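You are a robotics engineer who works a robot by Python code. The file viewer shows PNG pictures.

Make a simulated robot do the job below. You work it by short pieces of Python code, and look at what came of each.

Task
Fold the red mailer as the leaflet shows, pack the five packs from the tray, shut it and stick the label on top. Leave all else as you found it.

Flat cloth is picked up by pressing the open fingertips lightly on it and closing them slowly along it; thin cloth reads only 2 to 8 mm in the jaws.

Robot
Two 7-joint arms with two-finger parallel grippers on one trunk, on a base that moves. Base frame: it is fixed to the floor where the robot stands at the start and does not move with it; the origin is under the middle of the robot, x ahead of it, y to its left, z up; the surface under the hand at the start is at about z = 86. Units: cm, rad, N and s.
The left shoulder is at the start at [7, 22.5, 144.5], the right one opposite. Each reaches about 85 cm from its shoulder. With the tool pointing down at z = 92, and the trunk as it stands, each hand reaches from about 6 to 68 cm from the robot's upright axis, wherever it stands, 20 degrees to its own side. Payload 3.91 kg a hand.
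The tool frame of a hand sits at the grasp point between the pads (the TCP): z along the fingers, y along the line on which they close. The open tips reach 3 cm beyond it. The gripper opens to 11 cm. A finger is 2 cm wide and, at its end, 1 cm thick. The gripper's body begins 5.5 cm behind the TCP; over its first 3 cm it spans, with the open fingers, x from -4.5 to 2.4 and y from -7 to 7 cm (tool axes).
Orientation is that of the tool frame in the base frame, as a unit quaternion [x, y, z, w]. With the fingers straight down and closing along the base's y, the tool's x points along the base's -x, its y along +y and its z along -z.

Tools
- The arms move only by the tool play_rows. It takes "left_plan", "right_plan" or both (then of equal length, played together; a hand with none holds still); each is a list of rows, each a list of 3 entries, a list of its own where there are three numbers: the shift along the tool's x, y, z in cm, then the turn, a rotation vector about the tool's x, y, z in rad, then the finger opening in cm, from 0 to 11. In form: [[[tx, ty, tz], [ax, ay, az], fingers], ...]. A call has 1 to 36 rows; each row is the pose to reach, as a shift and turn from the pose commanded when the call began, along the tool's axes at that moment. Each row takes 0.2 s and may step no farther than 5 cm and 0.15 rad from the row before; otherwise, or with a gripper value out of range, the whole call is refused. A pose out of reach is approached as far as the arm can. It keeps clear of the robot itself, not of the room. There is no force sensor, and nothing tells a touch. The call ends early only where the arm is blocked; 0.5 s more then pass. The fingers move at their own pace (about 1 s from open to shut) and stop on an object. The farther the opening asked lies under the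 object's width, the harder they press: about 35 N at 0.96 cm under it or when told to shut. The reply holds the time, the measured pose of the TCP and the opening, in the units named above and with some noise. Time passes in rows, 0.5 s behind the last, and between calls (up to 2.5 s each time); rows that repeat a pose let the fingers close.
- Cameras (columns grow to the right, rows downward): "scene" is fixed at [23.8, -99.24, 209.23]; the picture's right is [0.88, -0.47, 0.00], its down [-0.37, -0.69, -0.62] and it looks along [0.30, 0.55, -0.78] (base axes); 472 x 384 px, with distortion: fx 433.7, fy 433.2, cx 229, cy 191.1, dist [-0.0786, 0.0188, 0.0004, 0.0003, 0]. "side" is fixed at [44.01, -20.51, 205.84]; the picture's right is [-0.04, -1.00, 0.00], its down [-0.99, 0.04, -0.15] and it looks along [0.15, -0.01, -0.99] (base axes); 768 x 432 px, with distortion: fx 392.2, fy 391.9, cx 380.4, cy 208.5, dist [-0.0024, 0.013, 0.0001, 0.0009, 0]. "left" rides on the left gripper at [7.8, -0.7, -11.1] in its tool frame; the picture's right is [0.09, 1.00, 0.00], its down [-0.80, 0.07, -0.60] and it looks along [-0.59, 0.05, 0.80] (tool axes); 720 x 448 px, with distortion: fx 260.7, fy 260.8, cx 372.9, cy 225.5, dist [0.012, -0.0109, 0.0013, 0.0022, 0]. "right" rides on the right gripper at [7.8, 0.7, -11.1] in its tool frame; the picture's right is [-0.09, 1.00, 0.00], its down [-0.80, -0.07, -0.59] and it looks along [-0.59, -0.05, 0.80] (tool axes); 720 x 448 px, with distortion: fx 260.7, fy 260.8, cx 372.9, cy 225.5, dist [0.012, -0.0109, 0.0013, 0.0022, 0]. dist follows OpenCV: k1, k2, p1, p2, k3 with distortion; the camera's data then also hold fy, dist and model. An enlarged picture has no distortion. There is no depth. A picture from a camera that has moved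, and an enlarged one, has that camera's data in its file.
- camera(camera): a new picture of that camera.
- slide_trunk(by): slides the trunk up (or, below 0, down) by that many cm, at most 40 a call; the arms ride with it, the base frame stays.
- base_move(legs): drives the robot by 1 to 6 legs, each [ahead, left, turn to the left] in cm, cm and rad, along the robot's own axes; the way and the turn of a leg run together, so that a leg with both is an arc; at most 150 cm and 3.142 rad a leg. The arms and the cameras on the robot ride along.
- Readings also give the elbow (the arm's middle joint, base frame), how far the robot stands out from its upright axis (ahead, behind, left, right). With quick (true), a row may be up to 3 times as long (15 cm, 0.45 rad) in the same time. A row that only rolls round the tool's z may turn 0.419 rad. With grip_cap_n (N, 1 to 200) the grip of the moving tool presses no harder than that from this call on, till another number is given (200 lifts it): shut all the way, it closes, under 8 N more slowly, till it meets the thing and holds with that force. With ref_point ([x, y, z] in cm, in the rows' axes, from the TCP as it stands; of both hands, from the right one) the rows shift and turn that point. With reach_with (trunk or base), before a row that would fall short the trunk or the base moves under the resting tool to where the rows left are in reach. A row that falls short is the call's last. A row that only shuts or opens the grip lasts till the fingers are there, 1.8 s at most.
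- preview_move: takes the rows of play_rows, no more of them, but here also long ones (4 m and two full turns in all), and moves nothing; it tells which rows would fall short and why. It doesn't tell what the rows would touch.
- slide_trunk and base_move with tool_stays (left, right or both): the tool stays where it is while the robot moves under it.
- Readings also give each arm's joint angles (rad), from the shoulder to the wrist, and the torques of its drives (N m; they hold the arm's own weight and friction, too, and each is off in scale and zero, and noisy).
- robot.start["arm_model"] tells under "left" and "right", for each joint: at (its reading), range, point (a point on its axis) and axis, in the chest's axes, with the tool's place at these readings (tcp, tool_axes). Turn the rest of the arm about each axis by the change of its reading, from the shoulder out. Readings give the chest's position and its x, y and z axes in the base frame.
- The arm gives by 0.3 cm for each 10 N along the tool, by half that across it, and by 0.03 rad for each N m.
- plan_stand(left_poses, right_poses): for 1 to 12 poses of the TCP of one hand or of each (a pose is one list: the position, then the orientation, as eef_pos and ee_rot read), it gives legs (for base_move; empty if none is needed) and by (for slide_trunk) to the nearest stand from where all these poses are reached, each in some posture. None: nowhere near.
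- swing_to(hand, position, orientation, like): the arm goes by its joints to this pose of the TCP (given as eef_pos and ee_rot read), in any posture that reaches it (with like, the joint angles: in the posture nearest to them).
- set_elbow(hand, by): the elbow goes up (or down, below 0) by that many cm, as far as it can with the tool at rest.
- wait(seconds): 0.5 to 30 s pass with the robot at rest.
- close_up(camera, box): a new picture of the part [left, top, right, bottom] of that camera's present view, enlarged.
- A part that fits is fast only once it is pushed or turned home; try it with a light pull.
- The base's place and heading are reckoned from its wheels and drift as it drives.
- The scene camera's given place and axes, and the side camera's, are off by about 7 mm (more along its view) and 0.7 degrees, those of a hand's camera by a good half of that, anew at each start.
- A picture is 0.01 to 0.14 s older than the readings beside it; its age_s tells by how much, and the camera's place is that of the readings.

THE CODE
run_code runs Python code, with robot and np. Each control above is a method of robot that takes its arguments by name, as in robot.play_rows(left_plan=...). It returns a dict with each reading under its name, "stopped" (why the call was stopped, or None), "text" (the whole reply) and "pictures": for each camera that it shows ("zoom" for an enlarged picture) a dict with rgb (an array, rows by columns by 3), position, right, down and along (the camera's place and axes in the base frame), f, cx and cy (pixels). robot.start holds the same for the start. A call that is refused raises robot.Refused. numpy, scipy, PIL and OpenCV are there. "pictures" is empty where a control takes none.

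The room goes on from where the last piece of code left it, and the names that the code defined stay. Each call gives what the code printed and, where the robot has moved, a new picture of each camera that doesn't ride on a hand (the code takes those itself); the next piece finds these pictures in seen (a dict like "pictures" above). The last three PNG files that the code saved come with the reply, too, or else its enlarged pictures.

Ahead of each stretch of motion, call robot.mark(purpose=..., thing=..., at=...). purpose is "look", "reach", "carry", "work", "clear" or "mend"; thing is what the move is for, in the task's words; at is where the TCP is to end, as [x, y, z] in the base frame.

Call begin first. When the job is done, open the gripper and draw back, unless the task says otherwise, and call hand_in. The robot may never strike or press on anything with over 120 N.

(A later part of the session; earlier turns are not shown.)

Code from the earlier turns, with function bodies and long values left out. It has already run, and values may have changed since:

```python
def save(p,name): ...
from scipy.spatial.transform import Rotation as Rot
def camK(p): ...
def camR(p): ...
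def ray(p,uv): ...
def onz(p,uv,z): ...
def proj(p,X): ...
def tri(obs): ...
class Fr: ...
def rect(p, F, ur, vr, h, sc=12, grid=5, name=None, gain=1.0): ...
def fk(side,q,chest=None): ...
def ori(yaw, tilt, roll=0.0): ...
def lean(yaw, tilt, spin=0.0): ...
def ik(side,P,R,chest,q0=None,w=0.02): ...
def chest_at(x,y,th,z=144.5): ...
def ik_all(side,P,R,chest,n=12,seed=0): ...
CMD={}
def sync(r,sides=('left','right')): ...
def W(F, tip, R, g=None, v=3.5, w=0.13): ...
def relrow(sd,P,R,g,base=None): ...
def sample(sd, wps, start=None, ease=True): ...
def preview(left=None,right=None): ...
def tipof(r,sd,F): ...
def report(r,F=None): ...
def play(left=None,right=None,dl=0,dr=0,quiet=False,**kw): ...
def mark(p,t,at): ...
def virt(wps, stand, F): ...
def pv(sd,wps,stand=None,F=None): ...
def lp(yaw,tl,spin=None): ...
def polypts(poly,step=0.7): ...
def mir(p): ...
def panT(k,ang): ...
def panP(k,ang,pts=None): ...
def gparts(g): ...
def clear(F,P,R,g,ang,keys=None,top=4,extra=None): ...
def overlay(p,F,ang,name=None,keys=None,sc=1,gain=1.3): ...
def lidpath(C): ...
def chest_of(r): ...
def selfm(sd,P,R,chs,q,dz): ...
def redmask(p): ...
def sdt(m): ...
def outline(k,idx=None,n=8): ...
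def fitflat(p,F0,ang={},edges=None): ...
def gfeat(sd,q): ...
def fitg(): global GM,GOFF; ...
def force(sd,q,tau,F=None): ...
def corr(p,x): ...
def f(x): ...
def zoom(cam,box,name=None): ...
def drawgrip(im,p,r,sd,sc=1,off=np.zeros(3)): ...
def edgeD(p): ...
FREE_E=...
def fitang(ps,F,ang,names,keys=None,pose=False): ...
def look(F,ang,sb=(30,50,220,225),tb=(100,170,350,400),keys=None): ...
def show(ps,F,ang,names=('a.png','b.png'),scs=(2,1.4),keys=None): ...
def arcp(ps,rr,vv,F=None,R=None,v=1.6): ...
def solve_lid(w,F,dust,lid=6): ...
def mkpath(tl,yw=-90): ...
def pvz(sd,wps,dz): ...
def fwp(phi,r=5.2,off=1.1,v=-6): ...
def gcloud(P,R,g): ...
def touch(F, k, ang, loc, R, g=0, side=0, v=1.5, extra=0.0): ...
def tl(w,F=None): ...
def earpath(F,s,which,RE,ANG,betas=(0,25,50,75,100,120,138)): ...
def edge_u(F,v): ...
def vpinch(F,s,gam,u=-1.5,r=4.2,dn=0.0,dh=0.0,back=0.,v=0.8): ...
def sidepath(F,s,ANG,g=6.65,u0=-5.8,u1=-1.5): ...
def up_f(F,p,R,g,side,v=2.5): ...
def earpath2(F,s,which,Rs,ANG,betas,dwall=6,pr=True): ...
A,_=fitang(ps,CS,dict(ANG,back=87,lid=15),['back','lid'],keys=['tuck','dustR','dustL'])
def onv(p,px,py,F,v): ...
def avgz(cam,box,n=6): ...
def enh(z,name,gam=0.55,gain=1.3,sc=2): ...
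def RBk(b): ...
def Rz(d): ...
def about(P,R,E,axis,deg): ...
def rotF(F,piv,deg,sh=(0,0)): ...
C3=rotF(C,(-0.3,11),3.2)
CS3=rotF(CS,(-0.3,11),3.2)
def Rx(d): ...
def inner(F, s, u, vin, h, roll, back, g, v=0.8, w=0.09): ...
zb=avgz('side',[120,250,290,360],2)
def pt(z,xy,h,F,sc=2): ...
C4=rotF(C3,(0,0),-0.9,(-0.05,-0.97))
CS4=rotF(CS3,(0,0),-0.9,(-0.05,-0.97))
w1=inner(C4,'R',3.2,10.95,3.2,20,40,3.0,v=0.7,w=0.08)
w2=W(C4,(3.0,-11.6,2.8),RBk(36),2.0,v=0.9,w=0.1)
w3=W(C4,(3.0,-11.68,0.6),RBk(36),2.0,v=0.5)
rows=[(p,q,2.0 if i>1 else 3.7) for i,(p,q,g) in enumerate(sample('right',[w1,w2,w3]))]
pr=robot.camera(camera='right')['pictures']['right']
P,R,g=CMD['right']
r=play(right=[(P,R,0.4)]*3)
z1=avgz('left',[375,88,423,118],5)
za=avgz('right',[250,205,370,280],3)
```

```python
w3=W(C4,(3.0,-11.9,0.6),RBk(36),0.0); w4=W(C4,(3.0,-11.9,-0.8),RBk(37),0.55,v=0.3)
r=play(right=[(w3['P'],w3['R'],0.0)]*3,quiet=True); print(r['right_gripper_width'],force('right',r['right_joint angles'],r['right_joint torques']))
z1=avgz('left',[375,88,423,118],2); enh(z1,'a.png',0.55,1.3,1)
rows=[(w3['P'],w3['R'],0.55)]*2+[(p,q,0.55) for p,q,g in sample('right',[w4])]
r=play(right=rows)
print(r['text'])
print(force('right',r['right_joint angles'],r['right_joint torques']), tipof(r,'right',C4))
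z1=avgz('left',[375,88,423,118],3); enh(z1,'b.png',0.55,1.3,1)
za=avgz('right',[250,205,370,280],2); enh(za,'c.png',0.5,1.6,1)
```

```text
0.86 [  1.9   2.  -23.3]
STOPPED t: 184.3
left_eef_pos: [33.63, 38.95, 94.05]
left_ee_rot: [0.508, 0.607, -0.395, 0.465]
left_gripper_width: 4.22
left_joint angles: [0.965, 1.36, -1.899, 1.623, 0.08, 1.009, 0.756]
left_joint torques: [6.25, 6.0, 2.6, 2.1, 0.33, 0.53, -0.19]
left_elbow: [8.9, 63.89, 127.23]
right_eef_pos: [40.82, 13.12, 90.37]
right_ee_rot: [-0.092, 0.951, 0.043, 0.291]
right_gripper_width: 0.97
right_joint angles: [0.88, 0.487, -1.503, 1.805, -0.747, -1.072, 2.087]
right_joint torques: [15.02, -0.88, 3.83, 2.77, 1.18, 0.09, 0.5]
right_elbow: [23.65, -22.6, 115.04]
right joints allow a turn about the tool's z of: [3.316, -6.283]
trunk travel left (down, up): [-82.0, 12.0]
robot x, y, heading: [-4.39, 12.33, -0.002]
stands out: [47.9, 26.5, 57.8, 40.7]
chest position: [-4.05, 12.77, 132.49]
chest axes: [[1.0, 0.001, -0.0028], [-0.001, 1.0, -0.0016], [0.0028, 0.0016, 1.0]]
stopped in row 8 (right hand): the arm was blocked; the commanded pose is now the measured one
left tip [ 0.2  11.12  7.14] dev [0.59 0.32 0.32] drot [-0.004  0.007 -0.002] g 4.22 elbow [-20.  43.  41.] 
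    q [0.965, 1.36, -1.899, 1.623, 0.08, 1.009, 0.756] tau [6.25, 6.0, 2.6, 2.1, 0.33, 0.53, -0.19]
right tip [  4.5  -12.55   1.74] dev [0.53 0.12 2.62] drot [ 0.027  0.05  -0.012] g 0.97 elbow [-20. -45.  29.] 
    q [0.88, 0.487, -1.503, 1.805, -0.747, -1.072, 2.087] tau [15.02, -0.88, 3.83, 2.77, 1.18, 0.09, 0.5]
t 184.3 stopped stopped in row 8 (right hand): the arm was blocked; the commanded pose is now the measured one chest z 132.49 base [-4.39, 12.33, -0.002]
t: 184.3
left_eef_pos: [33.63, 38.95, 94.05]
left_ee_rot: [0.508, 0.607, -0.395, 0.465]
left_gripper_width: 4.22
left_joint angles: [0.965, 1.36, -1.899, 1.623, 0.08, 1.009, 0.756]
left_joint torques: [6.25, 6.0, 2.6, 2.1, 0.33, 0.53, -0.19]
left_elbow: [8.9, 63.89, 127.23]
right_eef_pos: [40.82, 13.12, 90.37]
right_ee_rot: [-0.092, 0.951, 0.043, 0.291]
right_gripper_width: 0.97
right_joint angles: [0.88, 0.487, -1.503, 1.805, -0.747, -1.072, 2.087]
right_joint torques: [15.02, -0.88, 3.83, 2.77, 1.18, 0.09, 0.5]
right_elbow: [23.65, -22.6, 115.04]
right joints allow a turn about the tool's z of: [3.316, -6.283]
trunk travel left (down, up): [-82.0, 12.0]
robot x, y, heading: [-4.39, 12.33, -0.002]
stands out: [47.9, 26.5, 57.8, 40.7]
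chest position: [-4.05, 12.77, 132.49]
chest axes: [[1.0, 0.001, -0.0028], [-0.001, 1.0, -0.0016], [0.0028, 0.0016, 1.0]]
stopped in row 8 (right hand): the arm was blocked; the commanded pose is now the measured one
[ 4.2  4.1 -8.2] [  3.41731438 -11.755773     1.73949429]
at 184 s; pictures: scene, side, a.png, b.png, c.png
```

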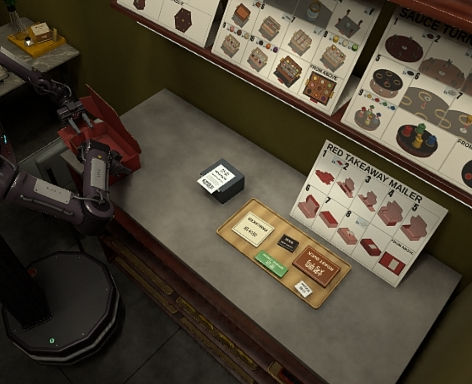

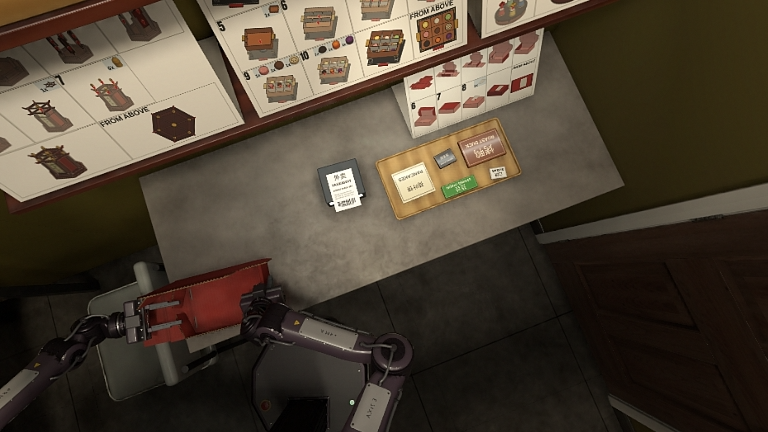

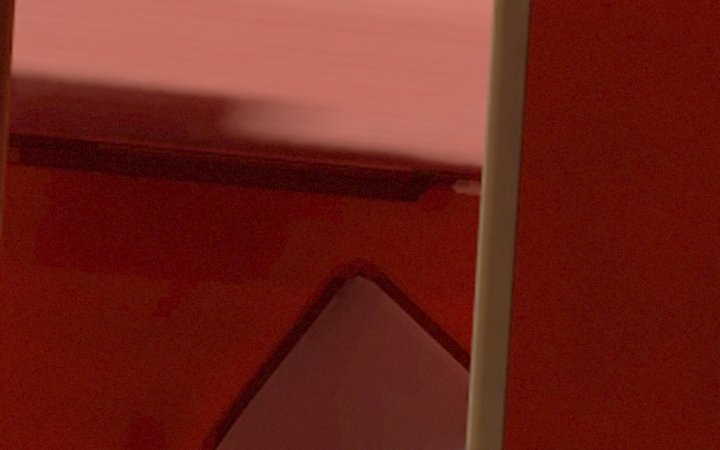

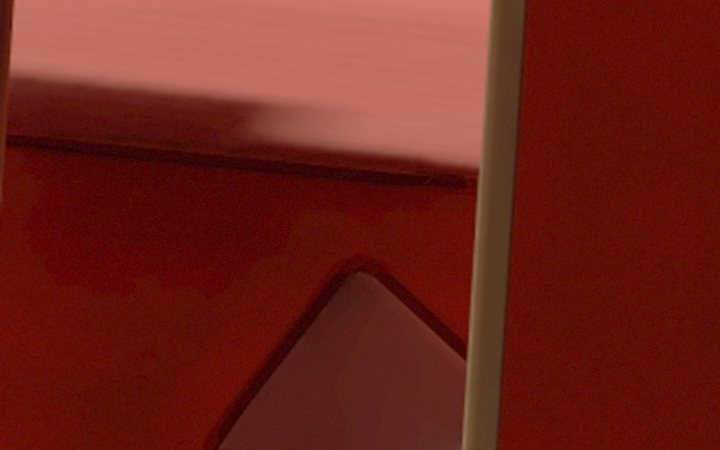

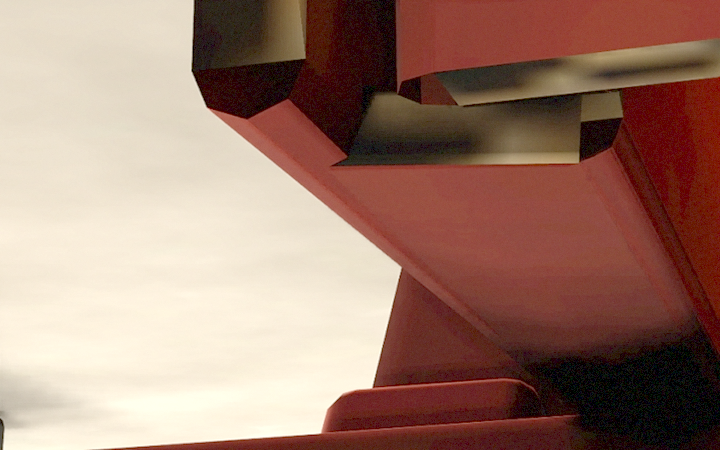

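```python
print(FREE_E.keys())
print(CMD['left'][0], r['left_eef_pos'])
ps=(zoom('scene',(40,70,190,200)),zoom('side',(120,225,320,365)))
A.update(back=88,front=91,brR=90,inR=90,outR=90,bearR=90,fearR=90,dustR=0,tuck=0,lid=16)
A2,F2=fitang(ps,CS4,A,['lid','dustL','dustR','tuck'],['tuck','dustL','dustR','inL'],True)
show(ps,F2,A2,scs=(2.5,2))
print(CS4.l(F2.o),np.degrees(F2.th-CS4.th))
```

```text
dict_keys(['tuck', 'dustL', 'dustR', 'bearL', 'bearR', 'fearL', 'fearR', 'front', 'inL', 'inR', 'outL', 'outR'])
[33.10059507 38.52750683 93.72645714] [33.63, 38.95, 94.05]
{'back': 88.0, 'lid': 19.6, 'dustL': 19.2, 'bearL': 74.0, 'bearR': 90.0, 'front': 91.0, 'fearR': 90.0, 'outR': 90.0, 'brR': 90.0, 'inR': 90.0, 'fearL': 82.0, 'dustR': 1.4, 'tuck': -9.5} [ 0.15 -0.18 -0.68] inl 0.32
[ 0.15470238 -0.17628591  0.        ] -0.6828208225555096
at 184 s; pictures: a.png, b.png
```

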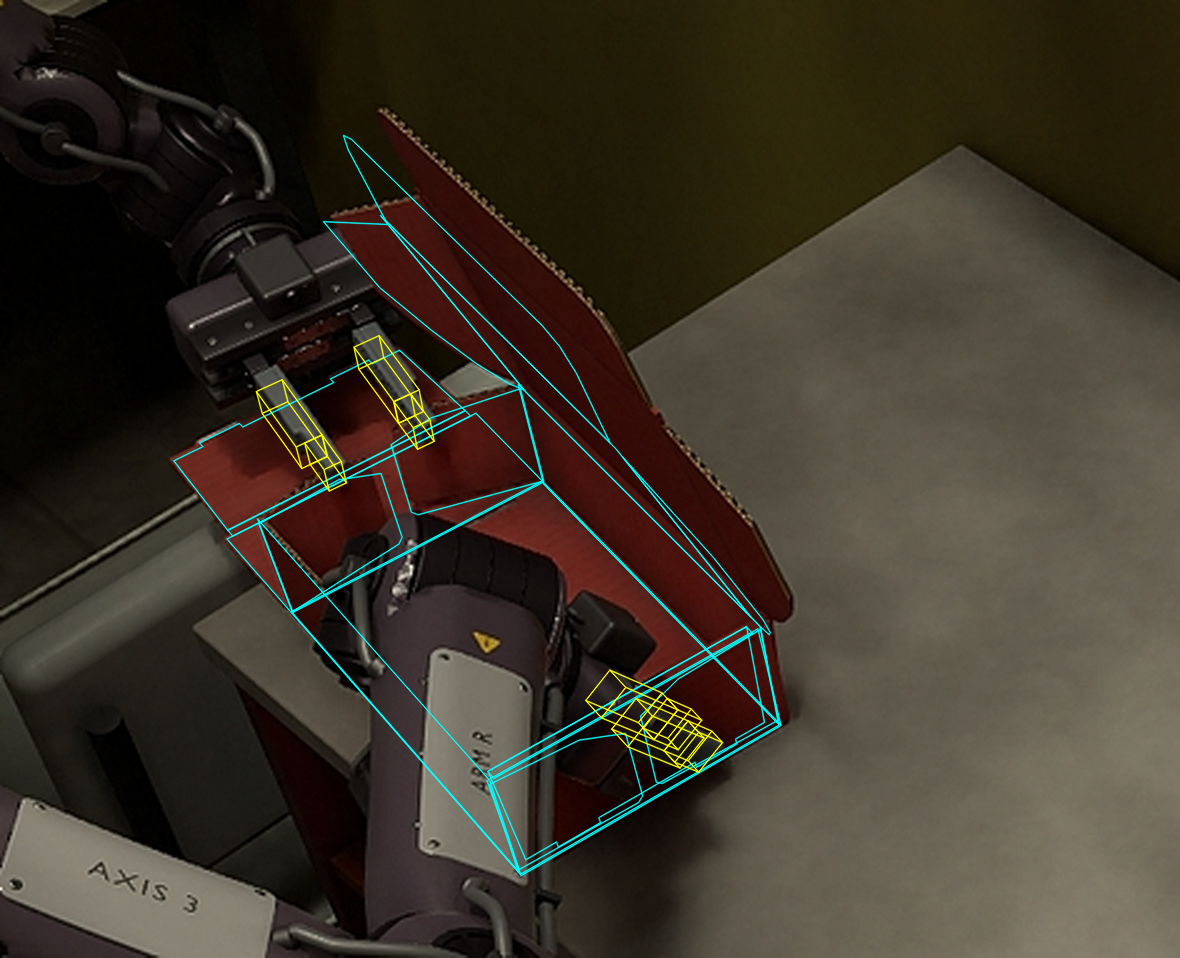

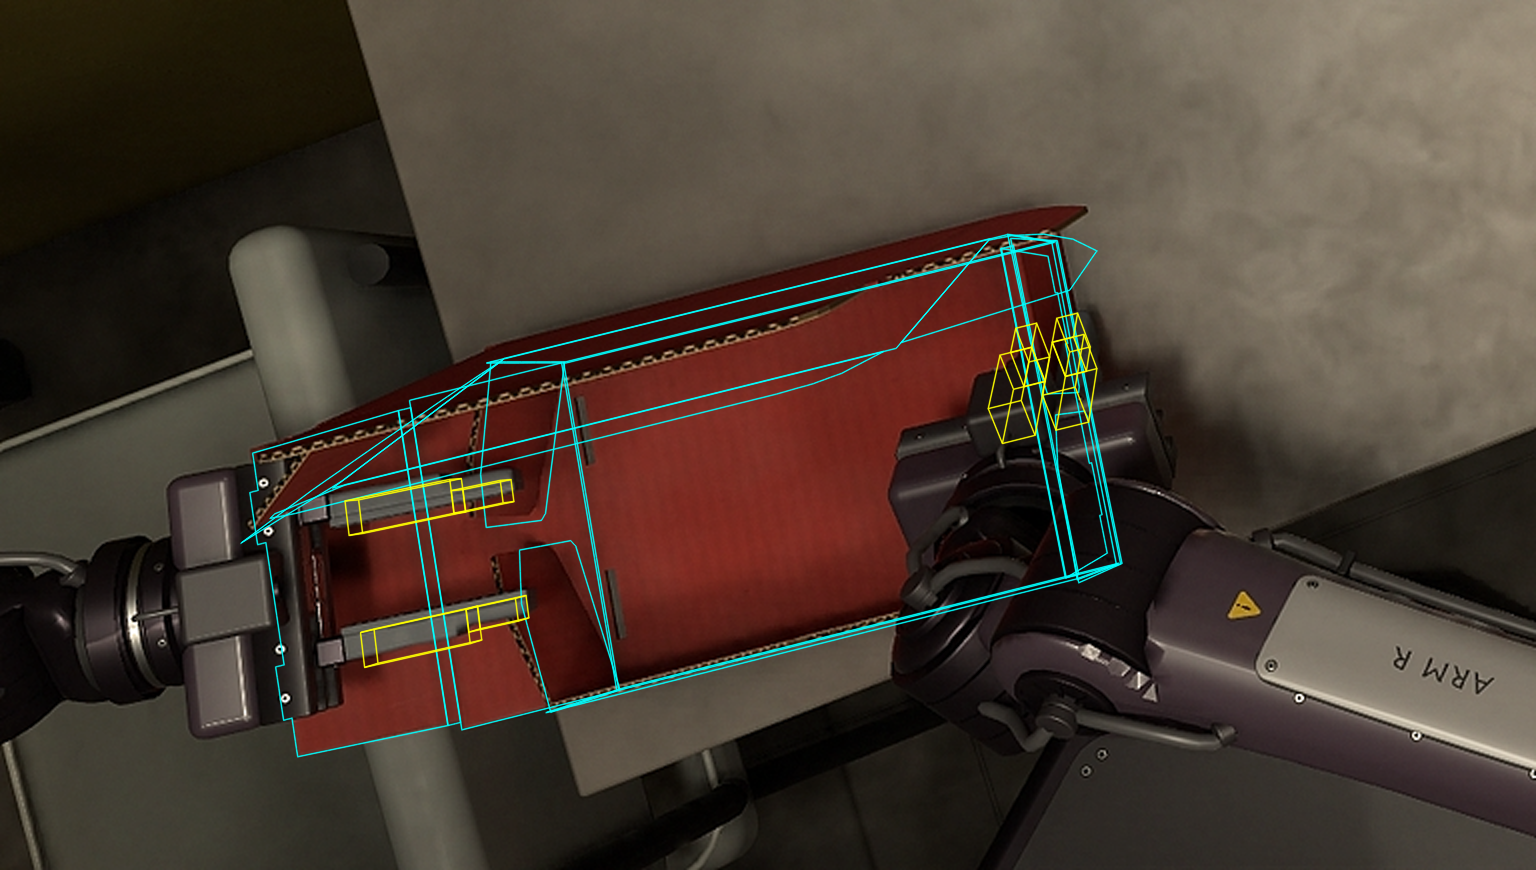

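```python
A.update(back=85,front=90,lid=14,dustL=33,fearL=70,bearL=72)
F1=rotF(CS4,(0,0),0.2,(0.4,0.0))
A2,F2=fitang(ps,F1,A,['back','lid','dustL'],['tuck','dustL','dustR','inL','outL','outR'],True)
show(ps,F2,A2,scs=(2.5,2))
print(CS4.l(F2.o),np.degrees(F2.th-CS4.th))
```

```text
{'back': 83.7, 'lid': 16.9, 'dustL': 34.8, 'bearL': 72.0, 'bearR': 90.0, 'front': 90.0, 'fearR': 90.0, 'outR': 90.0, 'brR': 90.0, 'inR': 90.0, 'fearL': 70.0, 'dustR': 0.0, 'tuck': 0.0} [-0.19  0.09 -0.59] inl 0.38
[0.21086566 0.08934405 0.        ] -0.3934702098843938
at 184 s; pictures: a.png, b.png
```

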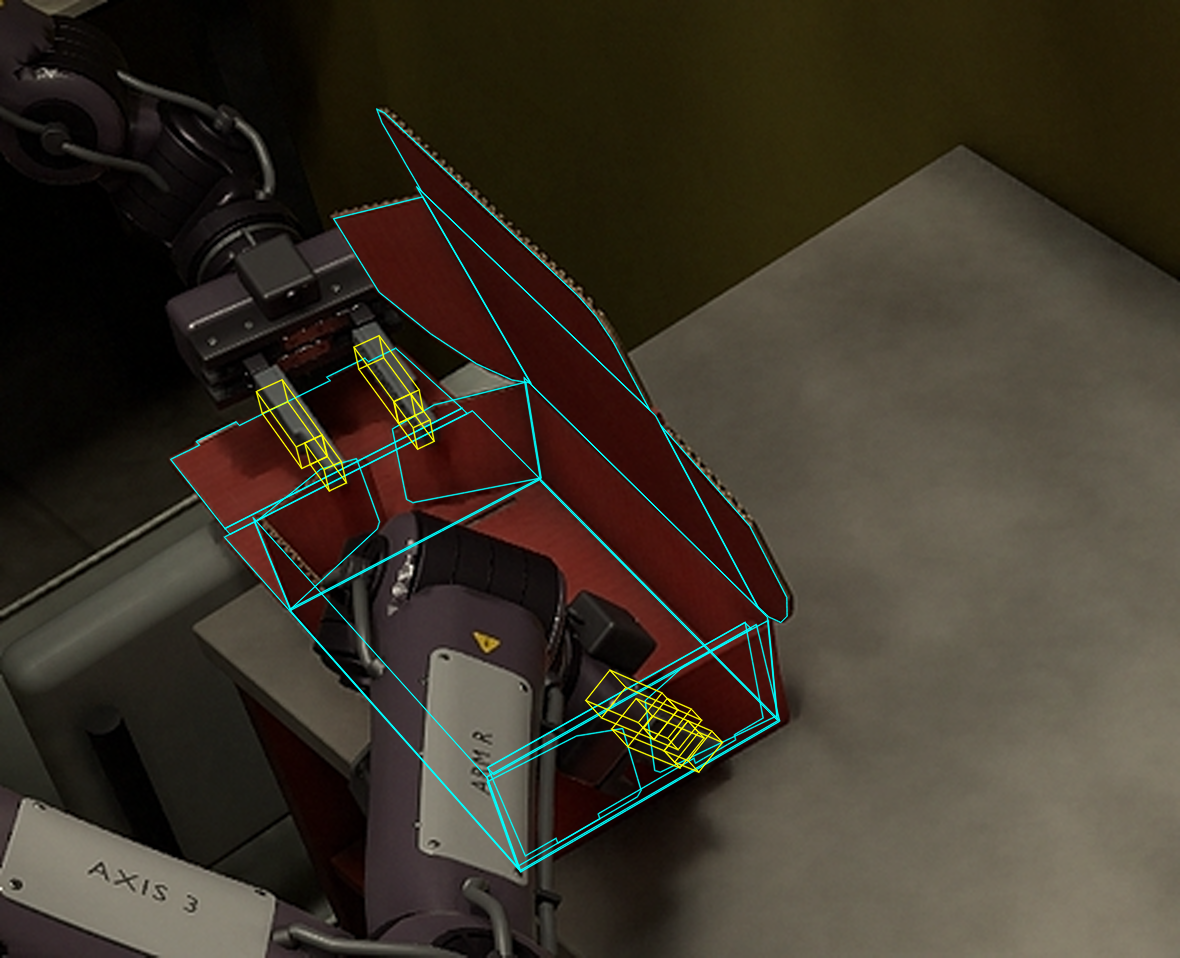

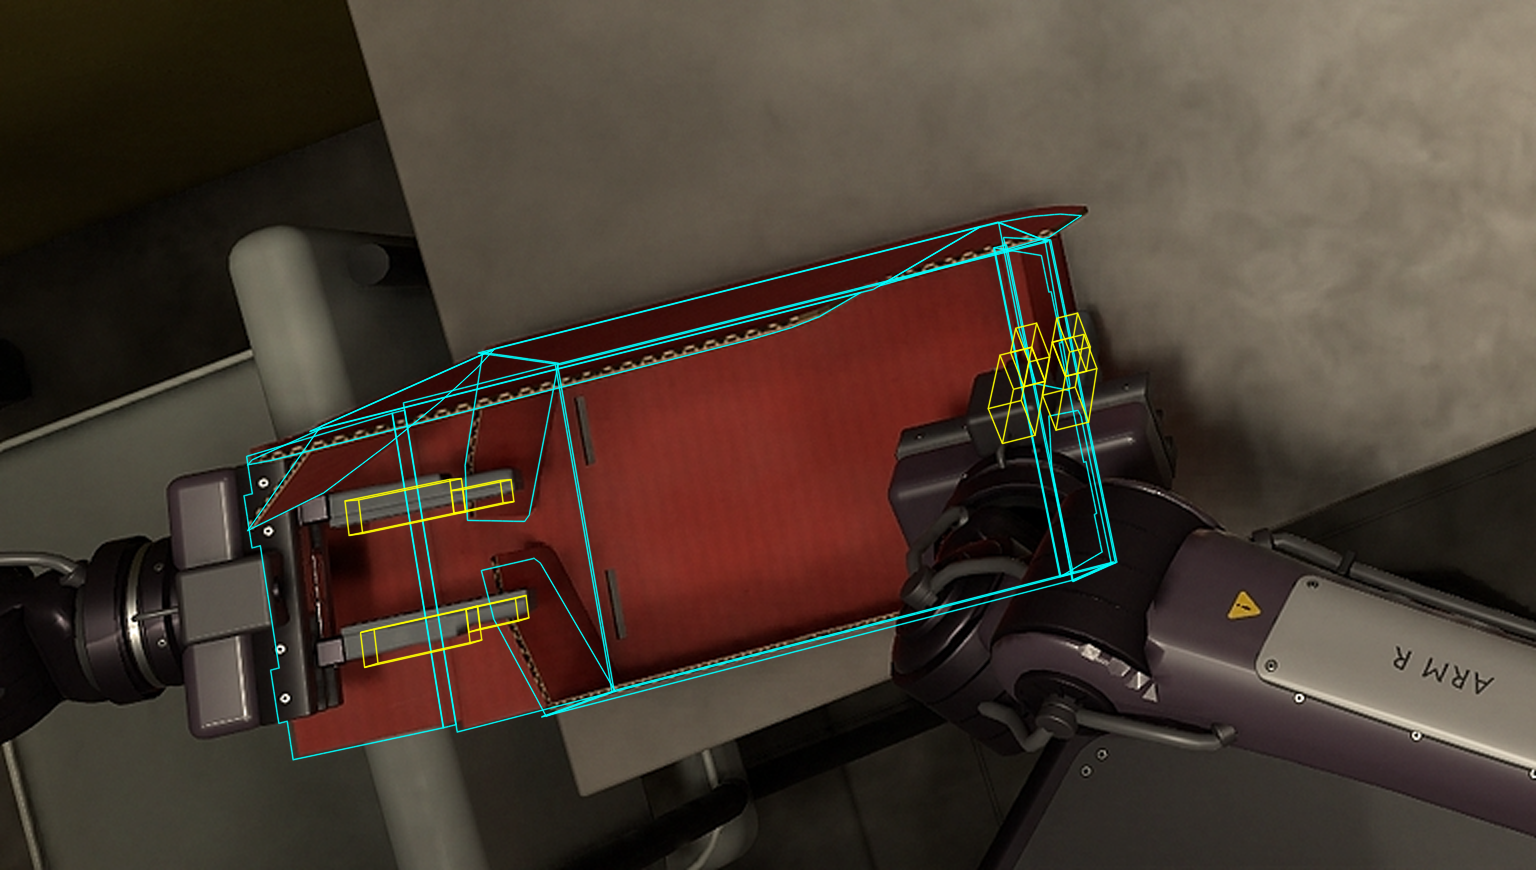

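```python
C5=rotF(C4,(0,0),-0.2,(0.45,-0.1)); CS5=rotF(CS4,(0,0),-0.2,(0.45,-0.1))
A.update(back=86,front=90,lid=15,dustL=35,fearL=74,bearL=73)
def lidpush(F,beta,R,v=14.3,s=9.5,d=1.1,sp=1.6):
    b=np.radians(beta); return W(F,(8.2+s*np.sin(b)-d*np.cos(b),v,7.4+s*np.cos(b)+d*np.sin(b)),R,0,v=sp)
RL=lean(-72,55,18)
Lw=[W(C5,(-0.8,14.5,9.6),lean(-90,75,-88),3.0,v=2.0),W(C5,(-1.5,16,14),lean(-85,66,-55),0,v=2.0,w=0.14),W(C5,(0.0,15,17),lean(-78,58,-15),0,v=2.0,w=0.14),lidpush(C5,-12,lean(-74,55,8)),lidpush(C5,6,RL),lidpush(C5,25,RL)]
Lx=[lidpush(C5,40,RL),lidpush(C5,53,RL)]
print(pv('left',Lw+Lx))
rows=sample('left',Lw); print(len(rows))
for p,q,g in rows: print(C5.l(p+3*q[:,2]).round(1),round(g,1),clear(C5,p,q,g,A,top=2))
```

```text
every row is in reach
19
[-1.  12.5  7.5] 4.0 [(-0.0, 'fearL', 'tip-'), (0.3, 'bearL', 'tip+')]
[-0.9 13.9  8.9] 3.3 [(1.4, 'bearL', 'tip+'), (1.6, 'fearL', 'tip-')]
[-0.9 14.7 10.2] 2.6 [(2.3, 'dustL', 'fin+'), (2.7, 'dustL', 'tip+')]
[-1.  15.1 11.3] 1.9 [(2.4, 'dustL', 'fin+'), (2.7, 'dustL', 'tip+')]
[-1.2 15.4 12.4] 1.1 [(2.7, 'dustL', 'fin+'), (3.0, 'dustL', 'tip+')]
[-1.4 15.8 13.5] 0.4 [(3.2, 'dustL', 'fin+'), (3.3, 'dustL', 'tip+')]
[-1.3 15.9 14.3] 0.0 [(3.2, 'dustL', 'fin+'), (3.2, 'dustL', 'tip+')]
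[-1.  15.7 14.9] 0.0 [(2.8, 'dustL', 'tip+'), (2.9, 'dustL', 'fin+')]
[-0.7 15.5 15.6] 0.0 [(2.4, 'dustL', 'tip+'), (2.6, 'dustL', 'fin+')]
[-0.4 15.3 16.2] 0.0 [(2.1, 'dustL', 'tip+'), (2.3, 'dustL', 'fin+')]
[-0.1 15.1 16.8] 0.0 [(1.8, 'dustL', 'tip+'), (2.0, 'dustL', 'fin+')]
[ 1.1 14.9 16.9] 0.0 [(0.7, 'dustL', 'tip+'), (0.9, 'dustL', 'fin+')]
[ 2.6 14.6 16.7] 0.0 [(-0.5, 'dustL', 'fin-'), (-0.3, 'dustL', 'tip+')]
[ 4.2 14.4 16.6] 0.0 [(-0.4, 'dustL', 'tip+'), (-0.3, 'dustL', 'tip-')]
[ 5.8 14.3 16.6] 0.0 [(0.2, 'dustL', 'tip-'), (0.3, 'dustL', 'tip+')]
[ 7.4 14.3 16.8] 0.0 [(1.4, 'dustL', 'tip-'), (1.5, 'dustL', 'tip+')]
[ 8.9 14.3 16.8] 0.0 [(2.7, 'dustL', 'tip-'), (2.8, 'dustL', 'tip+')]
[10.4 14.3 16.6] 0.0 [(3.9, 'dustL', 'tip-'), (3.9, 'lid', 'tip-')]
[11.2 14.3 16.5] 0.0 [(4.5, 'dustL', 'tip-'), (4.5, 'lid', 'tip-')]
at 184 s; pictures: scene, side
```

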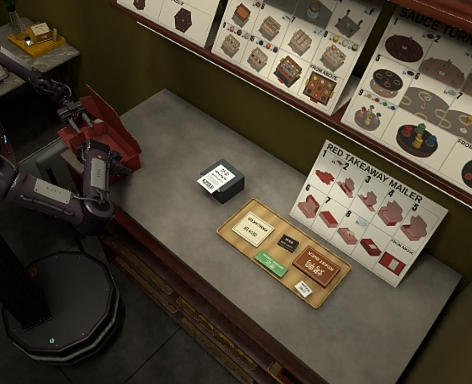

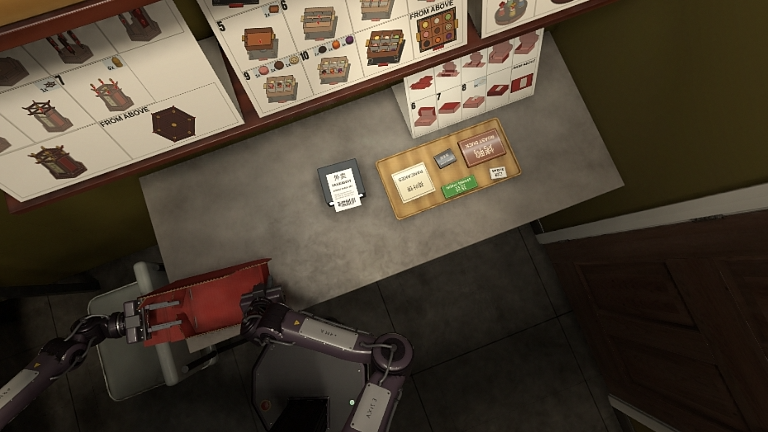

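```python
P,R,g=CMD['right']
mark('work','lid of the mailer',Lw[-1])
r=play(left=rows,right=[(P,R,0.0)])
print(force('left',r['left_joint angles'],r['left_joint torques']),force('right',r['right_joint angles'],r['right_joint torques']))
ps=(zoom('scene',(40,70,190,200)),zoom('side',(110,205,320,365)))
A2,F2=fitang(ps,CS5,dict(A,lid=-18,dustL=0,back=84),['back','lid','dustL'],['tuck','dustL','dustR'],False)
show(ps,F2,A2,scs=(2.2,1.8))
```

```text
left tip [12.06 13.87 16.51] dev [0.3  0.19 0.03] drot [-0.003  0.001 -0.001] g 0.0 elbow [-23.  45.  45.] 
    q [1.192, 1.532, -1.578, 1.833, -0.449, 0.529, 2.546] tau [8.01, 3.47, 5.58, 1.35, 1.19, 0.56, 0.03]
right tip [  4.6  -12.78   1.8 ] dev [ 0.1  -0.21  0.06] drot [ 0.006  0.003 -0.019] g 0.9 elbow [-20. -45.  29.] 
    q [0.871, 0.483, -1.496, 1.799, -0.749, -1.079, 2.098] tau [11.6, -1.89, 2.79, 3.14, 0.21, 0.48, 0.05]
t 189.0 stopped None chest z 132.4 base [-4.42, 12.3, -0.004]
[-0.9 -0.3 -2.7] [-1.   3.6 -8.8]
{'back': 87.9, 'lid': -15.3, 'dustL': -30.3, 'bearL': 73.0, 'bearR': 90.0, 'front': 90.0, 'fearR': 90.0, 'outR': 90.0, 'brR': 90.0, 'inR': 90.0, 'fearL': 74.0, 'dustR': 0.0, 'tuck': 0.0}  inl 0.31
at 189 s; pictures: scene, side, a.png, b.png
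```

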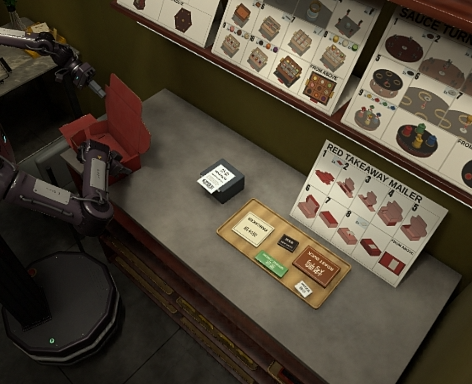

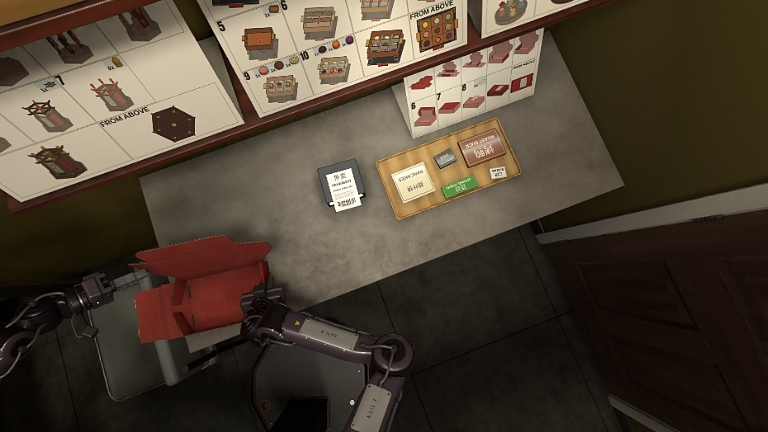

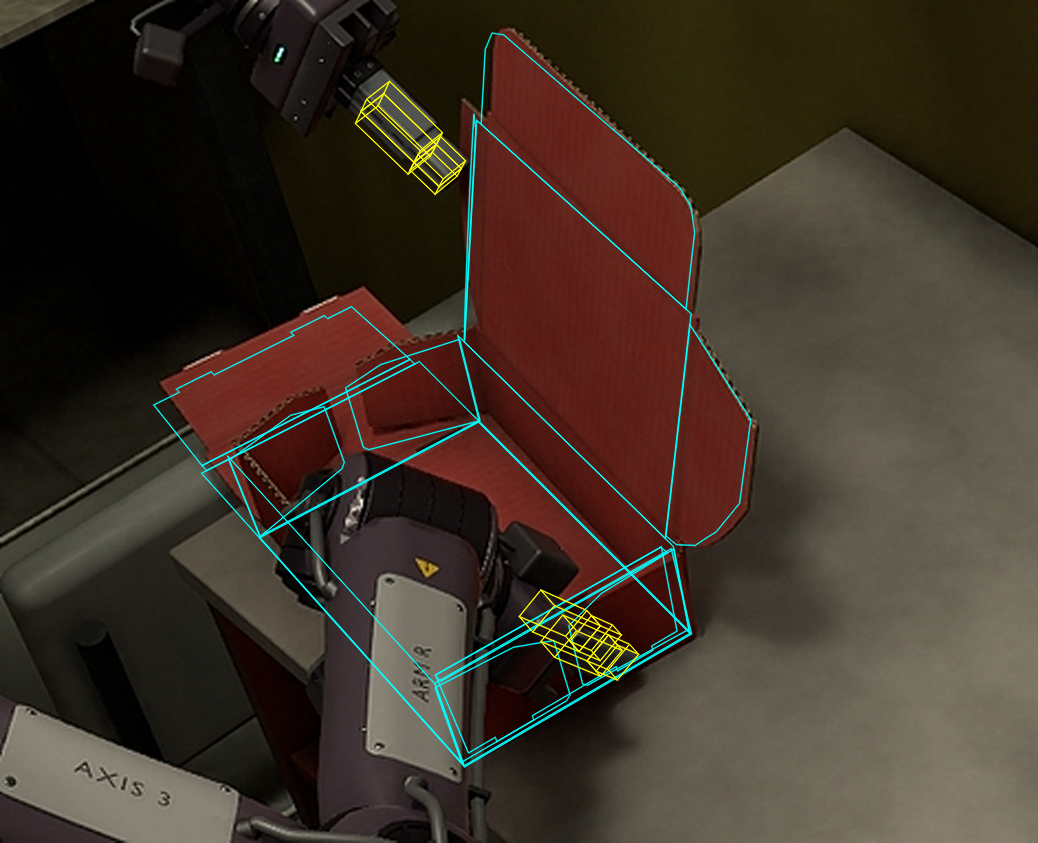

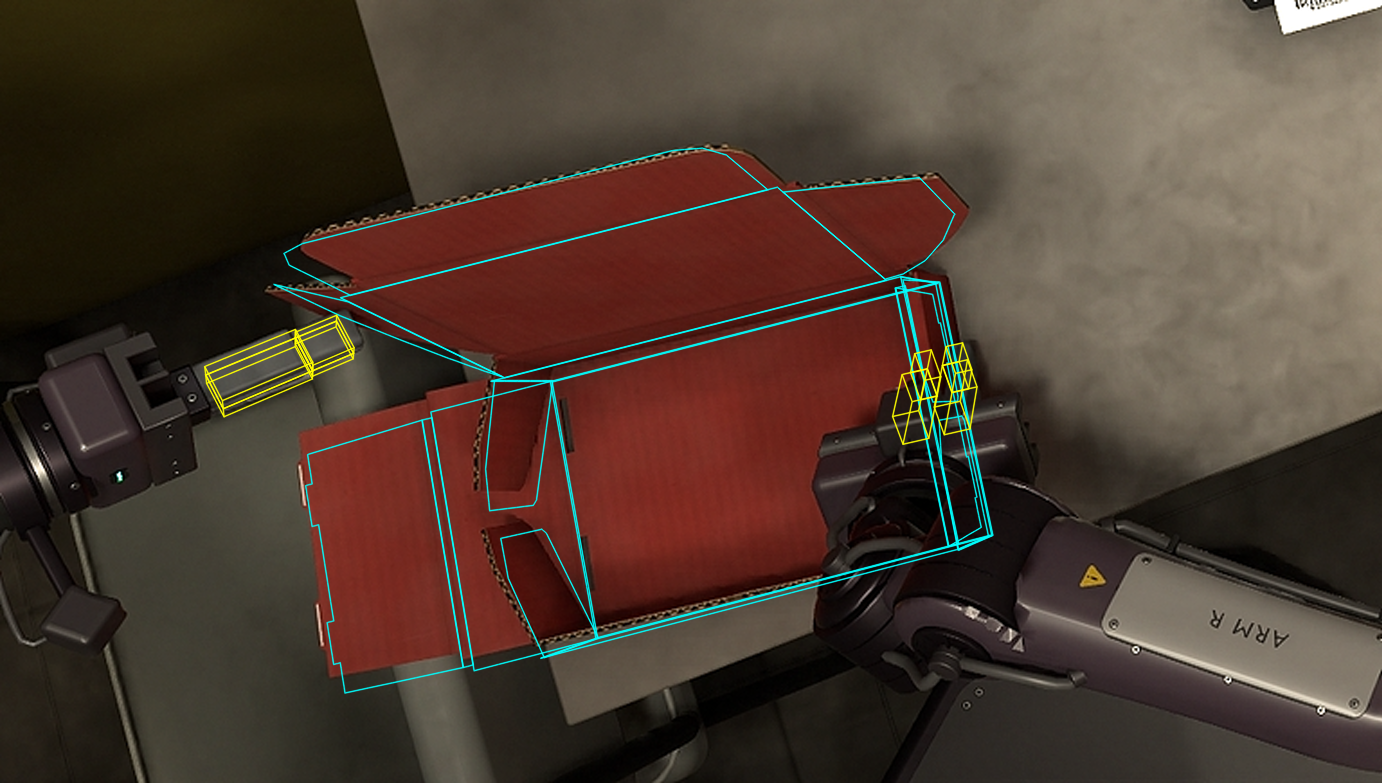

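```python
Lx=[lidpush(C5,38,RL,v=12.8),lidpush(C5,52,RL,v=12.0)]
r=play(left=Lx,quiet=True)
print(force('left',r['left_joint angles'],r['left_joint torques']))
RV=lean(-90,45,0)
Lb=[W(C5,(11.5,17,17),RL,0,v=3),W(C5,(5,26,12),lean(-85,50,5),0,v=3.5),W(C5,(-1.5,31,3.5),RV,0,v=3.5)]
print(pv('left',Lb))
mark('reach','left side wall of the mailer',Lb[-1])
r=play(left=Lb)
ps=(zoom('scene',(40,70,200,200)),zoom('side',(100,195,320,365)))
A2,F2=fitang(ps,CS5,dict(A,lid=-15,dustL=-10,back=85),['back','lid','dustL'],['tuck','dustL','dustR'],False)
show(ps,F2,A2,scs=(2.2,1.8))
```

```text
[-0.4 -1.9 -4.5]
every row is in reach
left tip [-1.27 29.93  3.6 ] dev [0.3  0.03 0.09] drot [-0.003  0.001  0.001] g 0.0 elbow [-25.  45.  46.] 
    q [1.019, 1.588, -1.744, 1.513, -0.689, 0.824, 1.794] tau [6.03, 6.93, 4.37, -0.57, 0.14, 1.02, -0.05]
right tip [  4.49 -12.64   1.69] dev [-0.02 -0.1  -0.05] drot [ 0.012 -0.    -0.013] g 0.9 elbow [-20. -45.  29.] 
    q [0.88, 0.489, -1.513, 1.798, -0.724, -1.068, 2.087] tau [12.86, -0.87, 3.14, 2.76, 0.48, 0.0, 0.16]
t 193.4 stopped None chest z 132.7 base [-4.42, 12.3, -0.004]
{'back': 86.8, 'lid': -6.4, 'dustL': -31.3, 'bearL': 73.0, 'bearR': 90.0, 'front': 90.0, 'fearR': 90.0, 'outR': 90.0, 'brR': 90.0, 'inR': 90.0, 'fearL': 74.0, 'dustR': 0.0, 'tuck': 0.0}  inl 0.4
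at 193 s; pictures: scene, side, a.png, b.png
```

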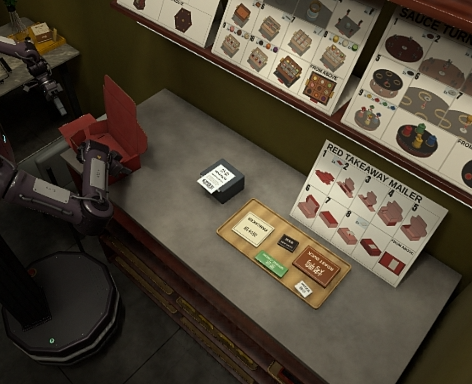

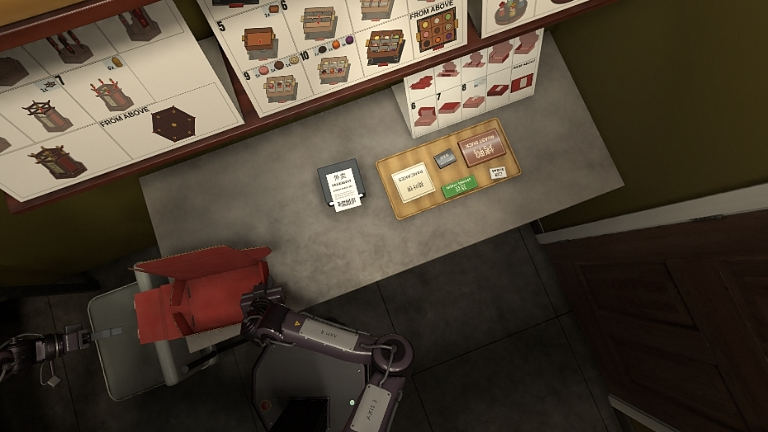

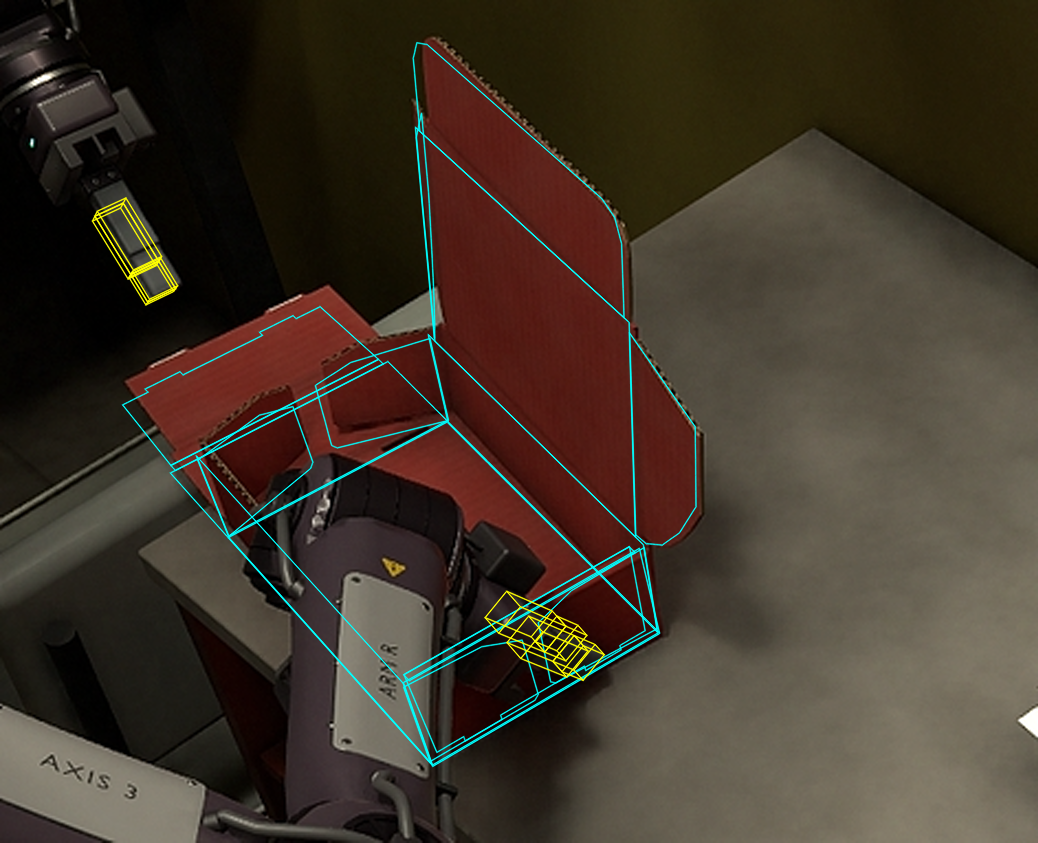

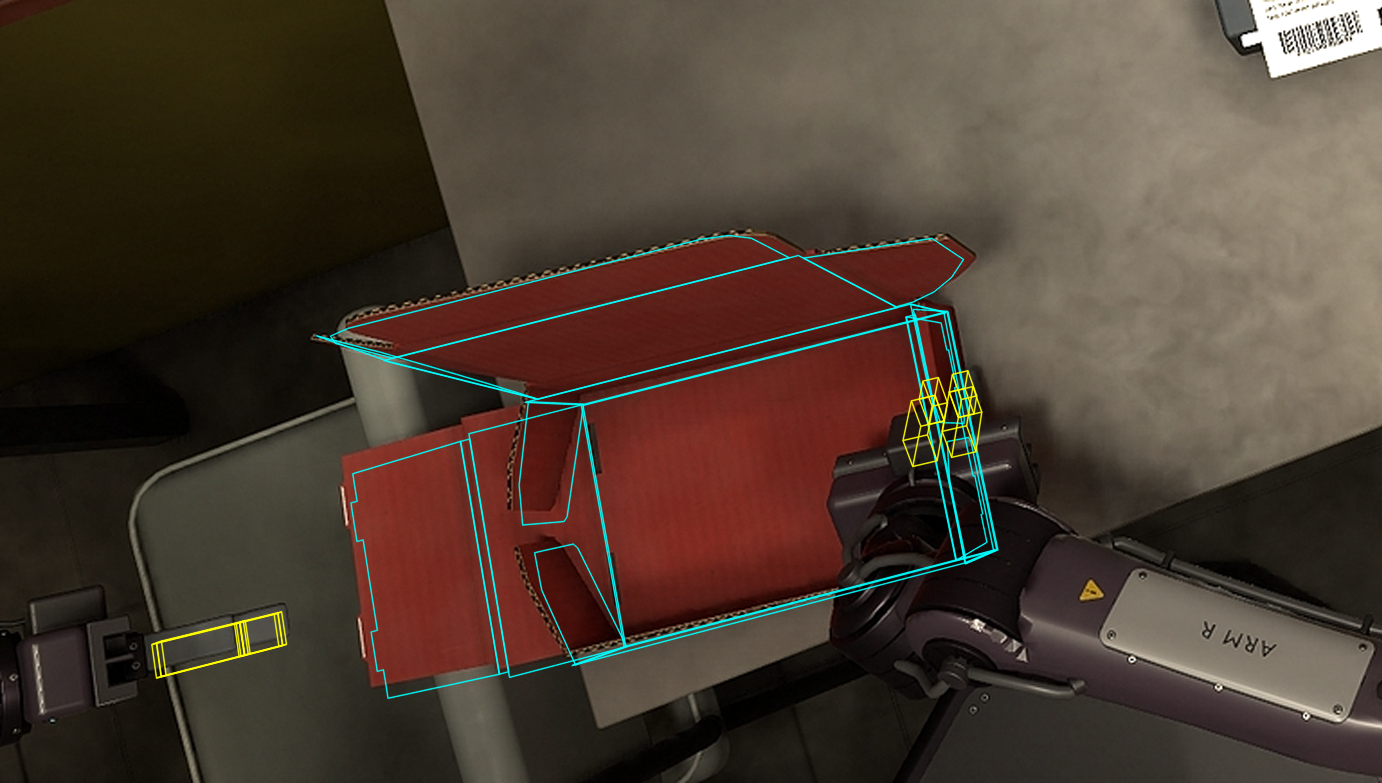

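```python
pl=robot.camera(camera='left')['pictures']['left']
overlay(pl,C5,A2,'l.png',sc=2,gain=1.4)
def tri2(xa,xb,sa=2.2,sb=1.8,F=None):
    a=(np.array(xa)+0.5)/sa-0.5; b=(np.array(xb)+0.5)/sb-0.5
    def ray(p,x): d=p['along']+p['right']*(x[0]-p['cx'])/p['f']+p['down']*(x[1]-p['cy'])/p['f']; return p['position'],d/np.linalg.norm(d)
    M=np.zeros((3,3)); y=np.zeros(3)
    for p,x in ((ps[0],a),(ps[1],b)):
        o,d=ray(p,x); Q=np.eye(3)-np.outer(d,d); M+=Q; y+=Q@o
    return (F or CS5).l(np.linalg.solve(M,y)).round(2)
print(tri2((124,381),(371,686)),tri2((329,285),(343,457)),tri2((202,443),(565,651)))
Rm=Rot.from_quat(r['right_ee_rot']).as_matrix(); print((C5.R.T@Rm).round(3))
```

```text
[-6.33 27.45  1.55] [ 8.15 26.74  1.84] [-7.02 12.11  7.7 ]
[[-0.826  0.022  0.563]
 [ 0.041  0.999  0.021]
 [-0.562  0.041 -0.826]]
at 193 s; pictures: l.png
```

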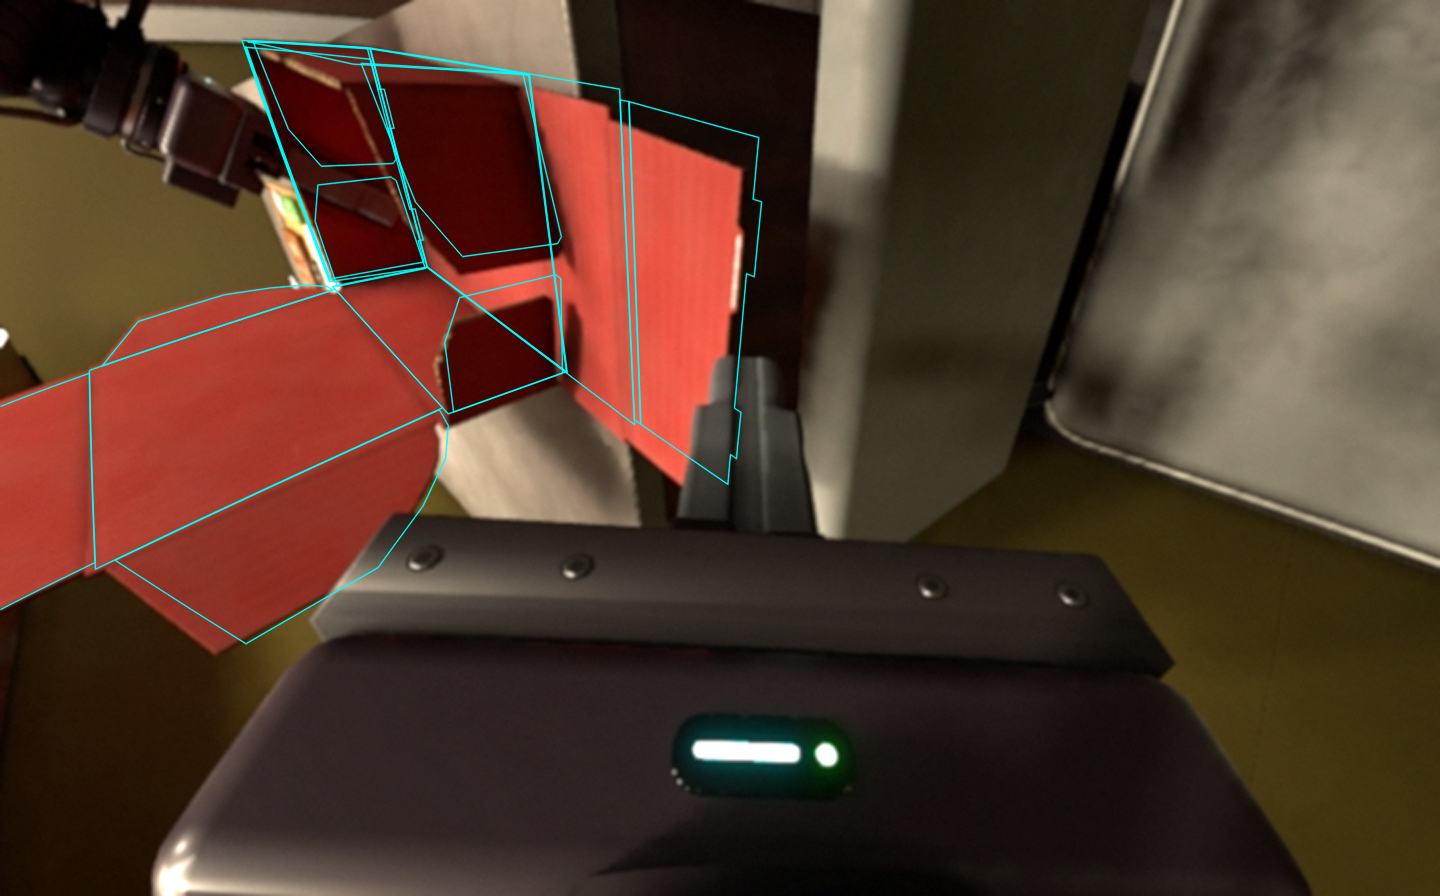

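```python
sync(r,['left'])
A.update(back=86,front=89,lid=-7,dustL=-25,fearL=72,bearL=72)
def vp2(F,s,gam,u=-1.5,r=4.2,back=0.,dn=0.0,dh=0.2,v=0.8,dg=0.):
    sg=1 if s=='L' else -1; a=np.radians(gam/2); g=np.radians(gam)
    h3=np.array([0.6*np.sin(a),7.5+0.6*np.cos(a)]); Pi=h3+r*np.array([np.sin(g),np.cos(g)])+0.1*np.array([-np.cos(g),np.sin(g)]); Po=np.array([-0.1,7.5-r])
    d=Pi-Po; op=np.linalg.norm(d); ln=np.degrees(np.arctan2(d[1],d[0])) if gam<179 else 0.; m=(Pi+Po)/2
    return W(F,(u,sg*(12.2-m[0]-dn),m[1]+dh),Rx(-sg*ln)@RBk(back),op+dg,v=v,w=0.09)
sp,st=sidepath(C5,'L',A,6.65,-1.5,-1.5)
S0w=[W(C5,(-1.5,30,-0.6),RV,0,v=2.5),W(C5,(-1.5,27.5,-1.6),RV,0,v=1.5),W(C5,(-1.5,26.0,-0.4),RV,0,v=1.4)]
for w,a in zip(sp,st): print(tl(w,C5),round(w['g'],1),a['outL'],a['brL'],clear(C5,w['P'],w['R'],w['g'],a,top=3))
roll=[vp2(C5,'L',g,u,4.2,b) for g,u,b in [(90,-1.5,0),(110,-1.3,5),(130,-0.8,12),(150,0,20),(165,0.7,27),(176,1.3,33)]]
for w,g in zip(roll,(90,110,130,150,165,176)):
    a=dict(A,outL=90,brL=g/2,inL=g/2,fearL=90,bearL=90); print(tl(w,C5),round(w['g'],1),clear(C5,w['P'],w['R'],w['g'],a,top=5))
pw=[W(C5,(2.3,11.85,1.8),RBk(35),1.2),W(C5,(2.3,11.85,-0.5),RBk(36),1.2)]
print(pv('left',S0w+sp[1:]+roll+pw))
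```

```text
[-1.5 27.7 -3.7] 6.7 8 1.5 [(0.0, 'inL', 'fin-'), (1.6, 'inL', 'tip-'), (1.8, 'inL', 'car-')]
[-1.5 27.   1.1] 6.7 22 4 [(0.0, 'inL', 'fin-'), (0.8, 'inL', 'tip-'), (2.7, 'inL', 'car-')]
[-1.5 24.8  5. ] 6.7 38 5 [(0.0, 'inL', 'fin-'), (0.4, 'inL', 'tip-'), (3.2, 'inL', 'car-')]
[-0.5 21.7  7.8] 6.7 55 5 [(0.0, 'inL', 'tip-'), (0.2, 'inL', 'fin-'), (3.7, 'inL', 'car-')]
[-1.5 18.   9.4] 6.7 72 5.5 [(0.0, 'inL', 'tip-'), (0.6, 'inL', 'fin-'), (4.0, 'inL', 'car-')]
[-1.5 14.5  9.8] 6.7 87 7 [(0.0, 'inL', 'tip-'), (1.2, 'inL', 'fin-'), (4.1, 'brL', 'tip-')]
[-1.5 12.2  9.1] 6.7 90 17 [(0.0, 'inL', 'tip-'), (1.8, 'inL', 'fin-'), (2.4, 'outL', 'tip+')]
[-1.5 11.   8. ] 6.7 90 27 [(0.0, 'inL', 'tip-'), (1.2, 'outL', 'tip+'), (1.4, 'fearL', 'tip+')]
[-1.5 10.3  6.7] 6.7 90 36 [(0.0, 'inL', 'tip-'), (0.5, 'outL', 'tip+'), (0.6, 'fearL', 'tip+')]
[-1.5  9.9  5.9] 6.7 [(0.2, 'outL', 'tip+'), (0.3, 'fearL', 'tip+'), (0.5, 'inL', 'tip-'), (1.2, 'bearL', 'tip+'), (1.5, 'outL', 'fin+')]
[-1.3 10.   5.1] 5.6 [(0.2, 'outL', 'tip+'), (0.4, 'fearL', 'tip+'), (0.4, 'inL', 'tip-'), (1.0, 'bearL', 'tip+'), (1.2, 'outL', 'fin+')]
[-0.8 10.3  4.4] 4.3 [(0.1, 'outL', 'tip+'), (0.3, 'fearL', 'tip+'), (0.3, 'inL', 'tip-'), (0.6, 'bearL', 'tip+'), (0.9, 'outL', 'fin+')]
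[ 0.  10.9  3.9] 3.0 [(0.1, 'outL', 'tip+'), (0.2, 'inL', 'tip-'), (0.3, 'fearL', 'tip+'), (0.4, 'bearL', 'tip+'), (0.6, 'inL', 'fin-')]
[ 0.7 11.4  3.6] 1.9 [(0.1, 'inL', 'tip-'), (0.1, 'outL', 'tip+'), (0.3, 'bearL', 'tip+'), (0.3, 'fearL', 'tip+'), (0.3, 'outL', 'fin+')]
[ 1.3 11.8  3.5] 1.1 [(0.1, 'inL', 'tip-'), (0.1, 'outL', 'tip+'), (0.2, 'brL', 'fin+'), (0.2, 'inL', 'fin-'), (0.2, 'outL', 'fin+')]
every row is in reach
at 193 s; pictures: scene, side
```

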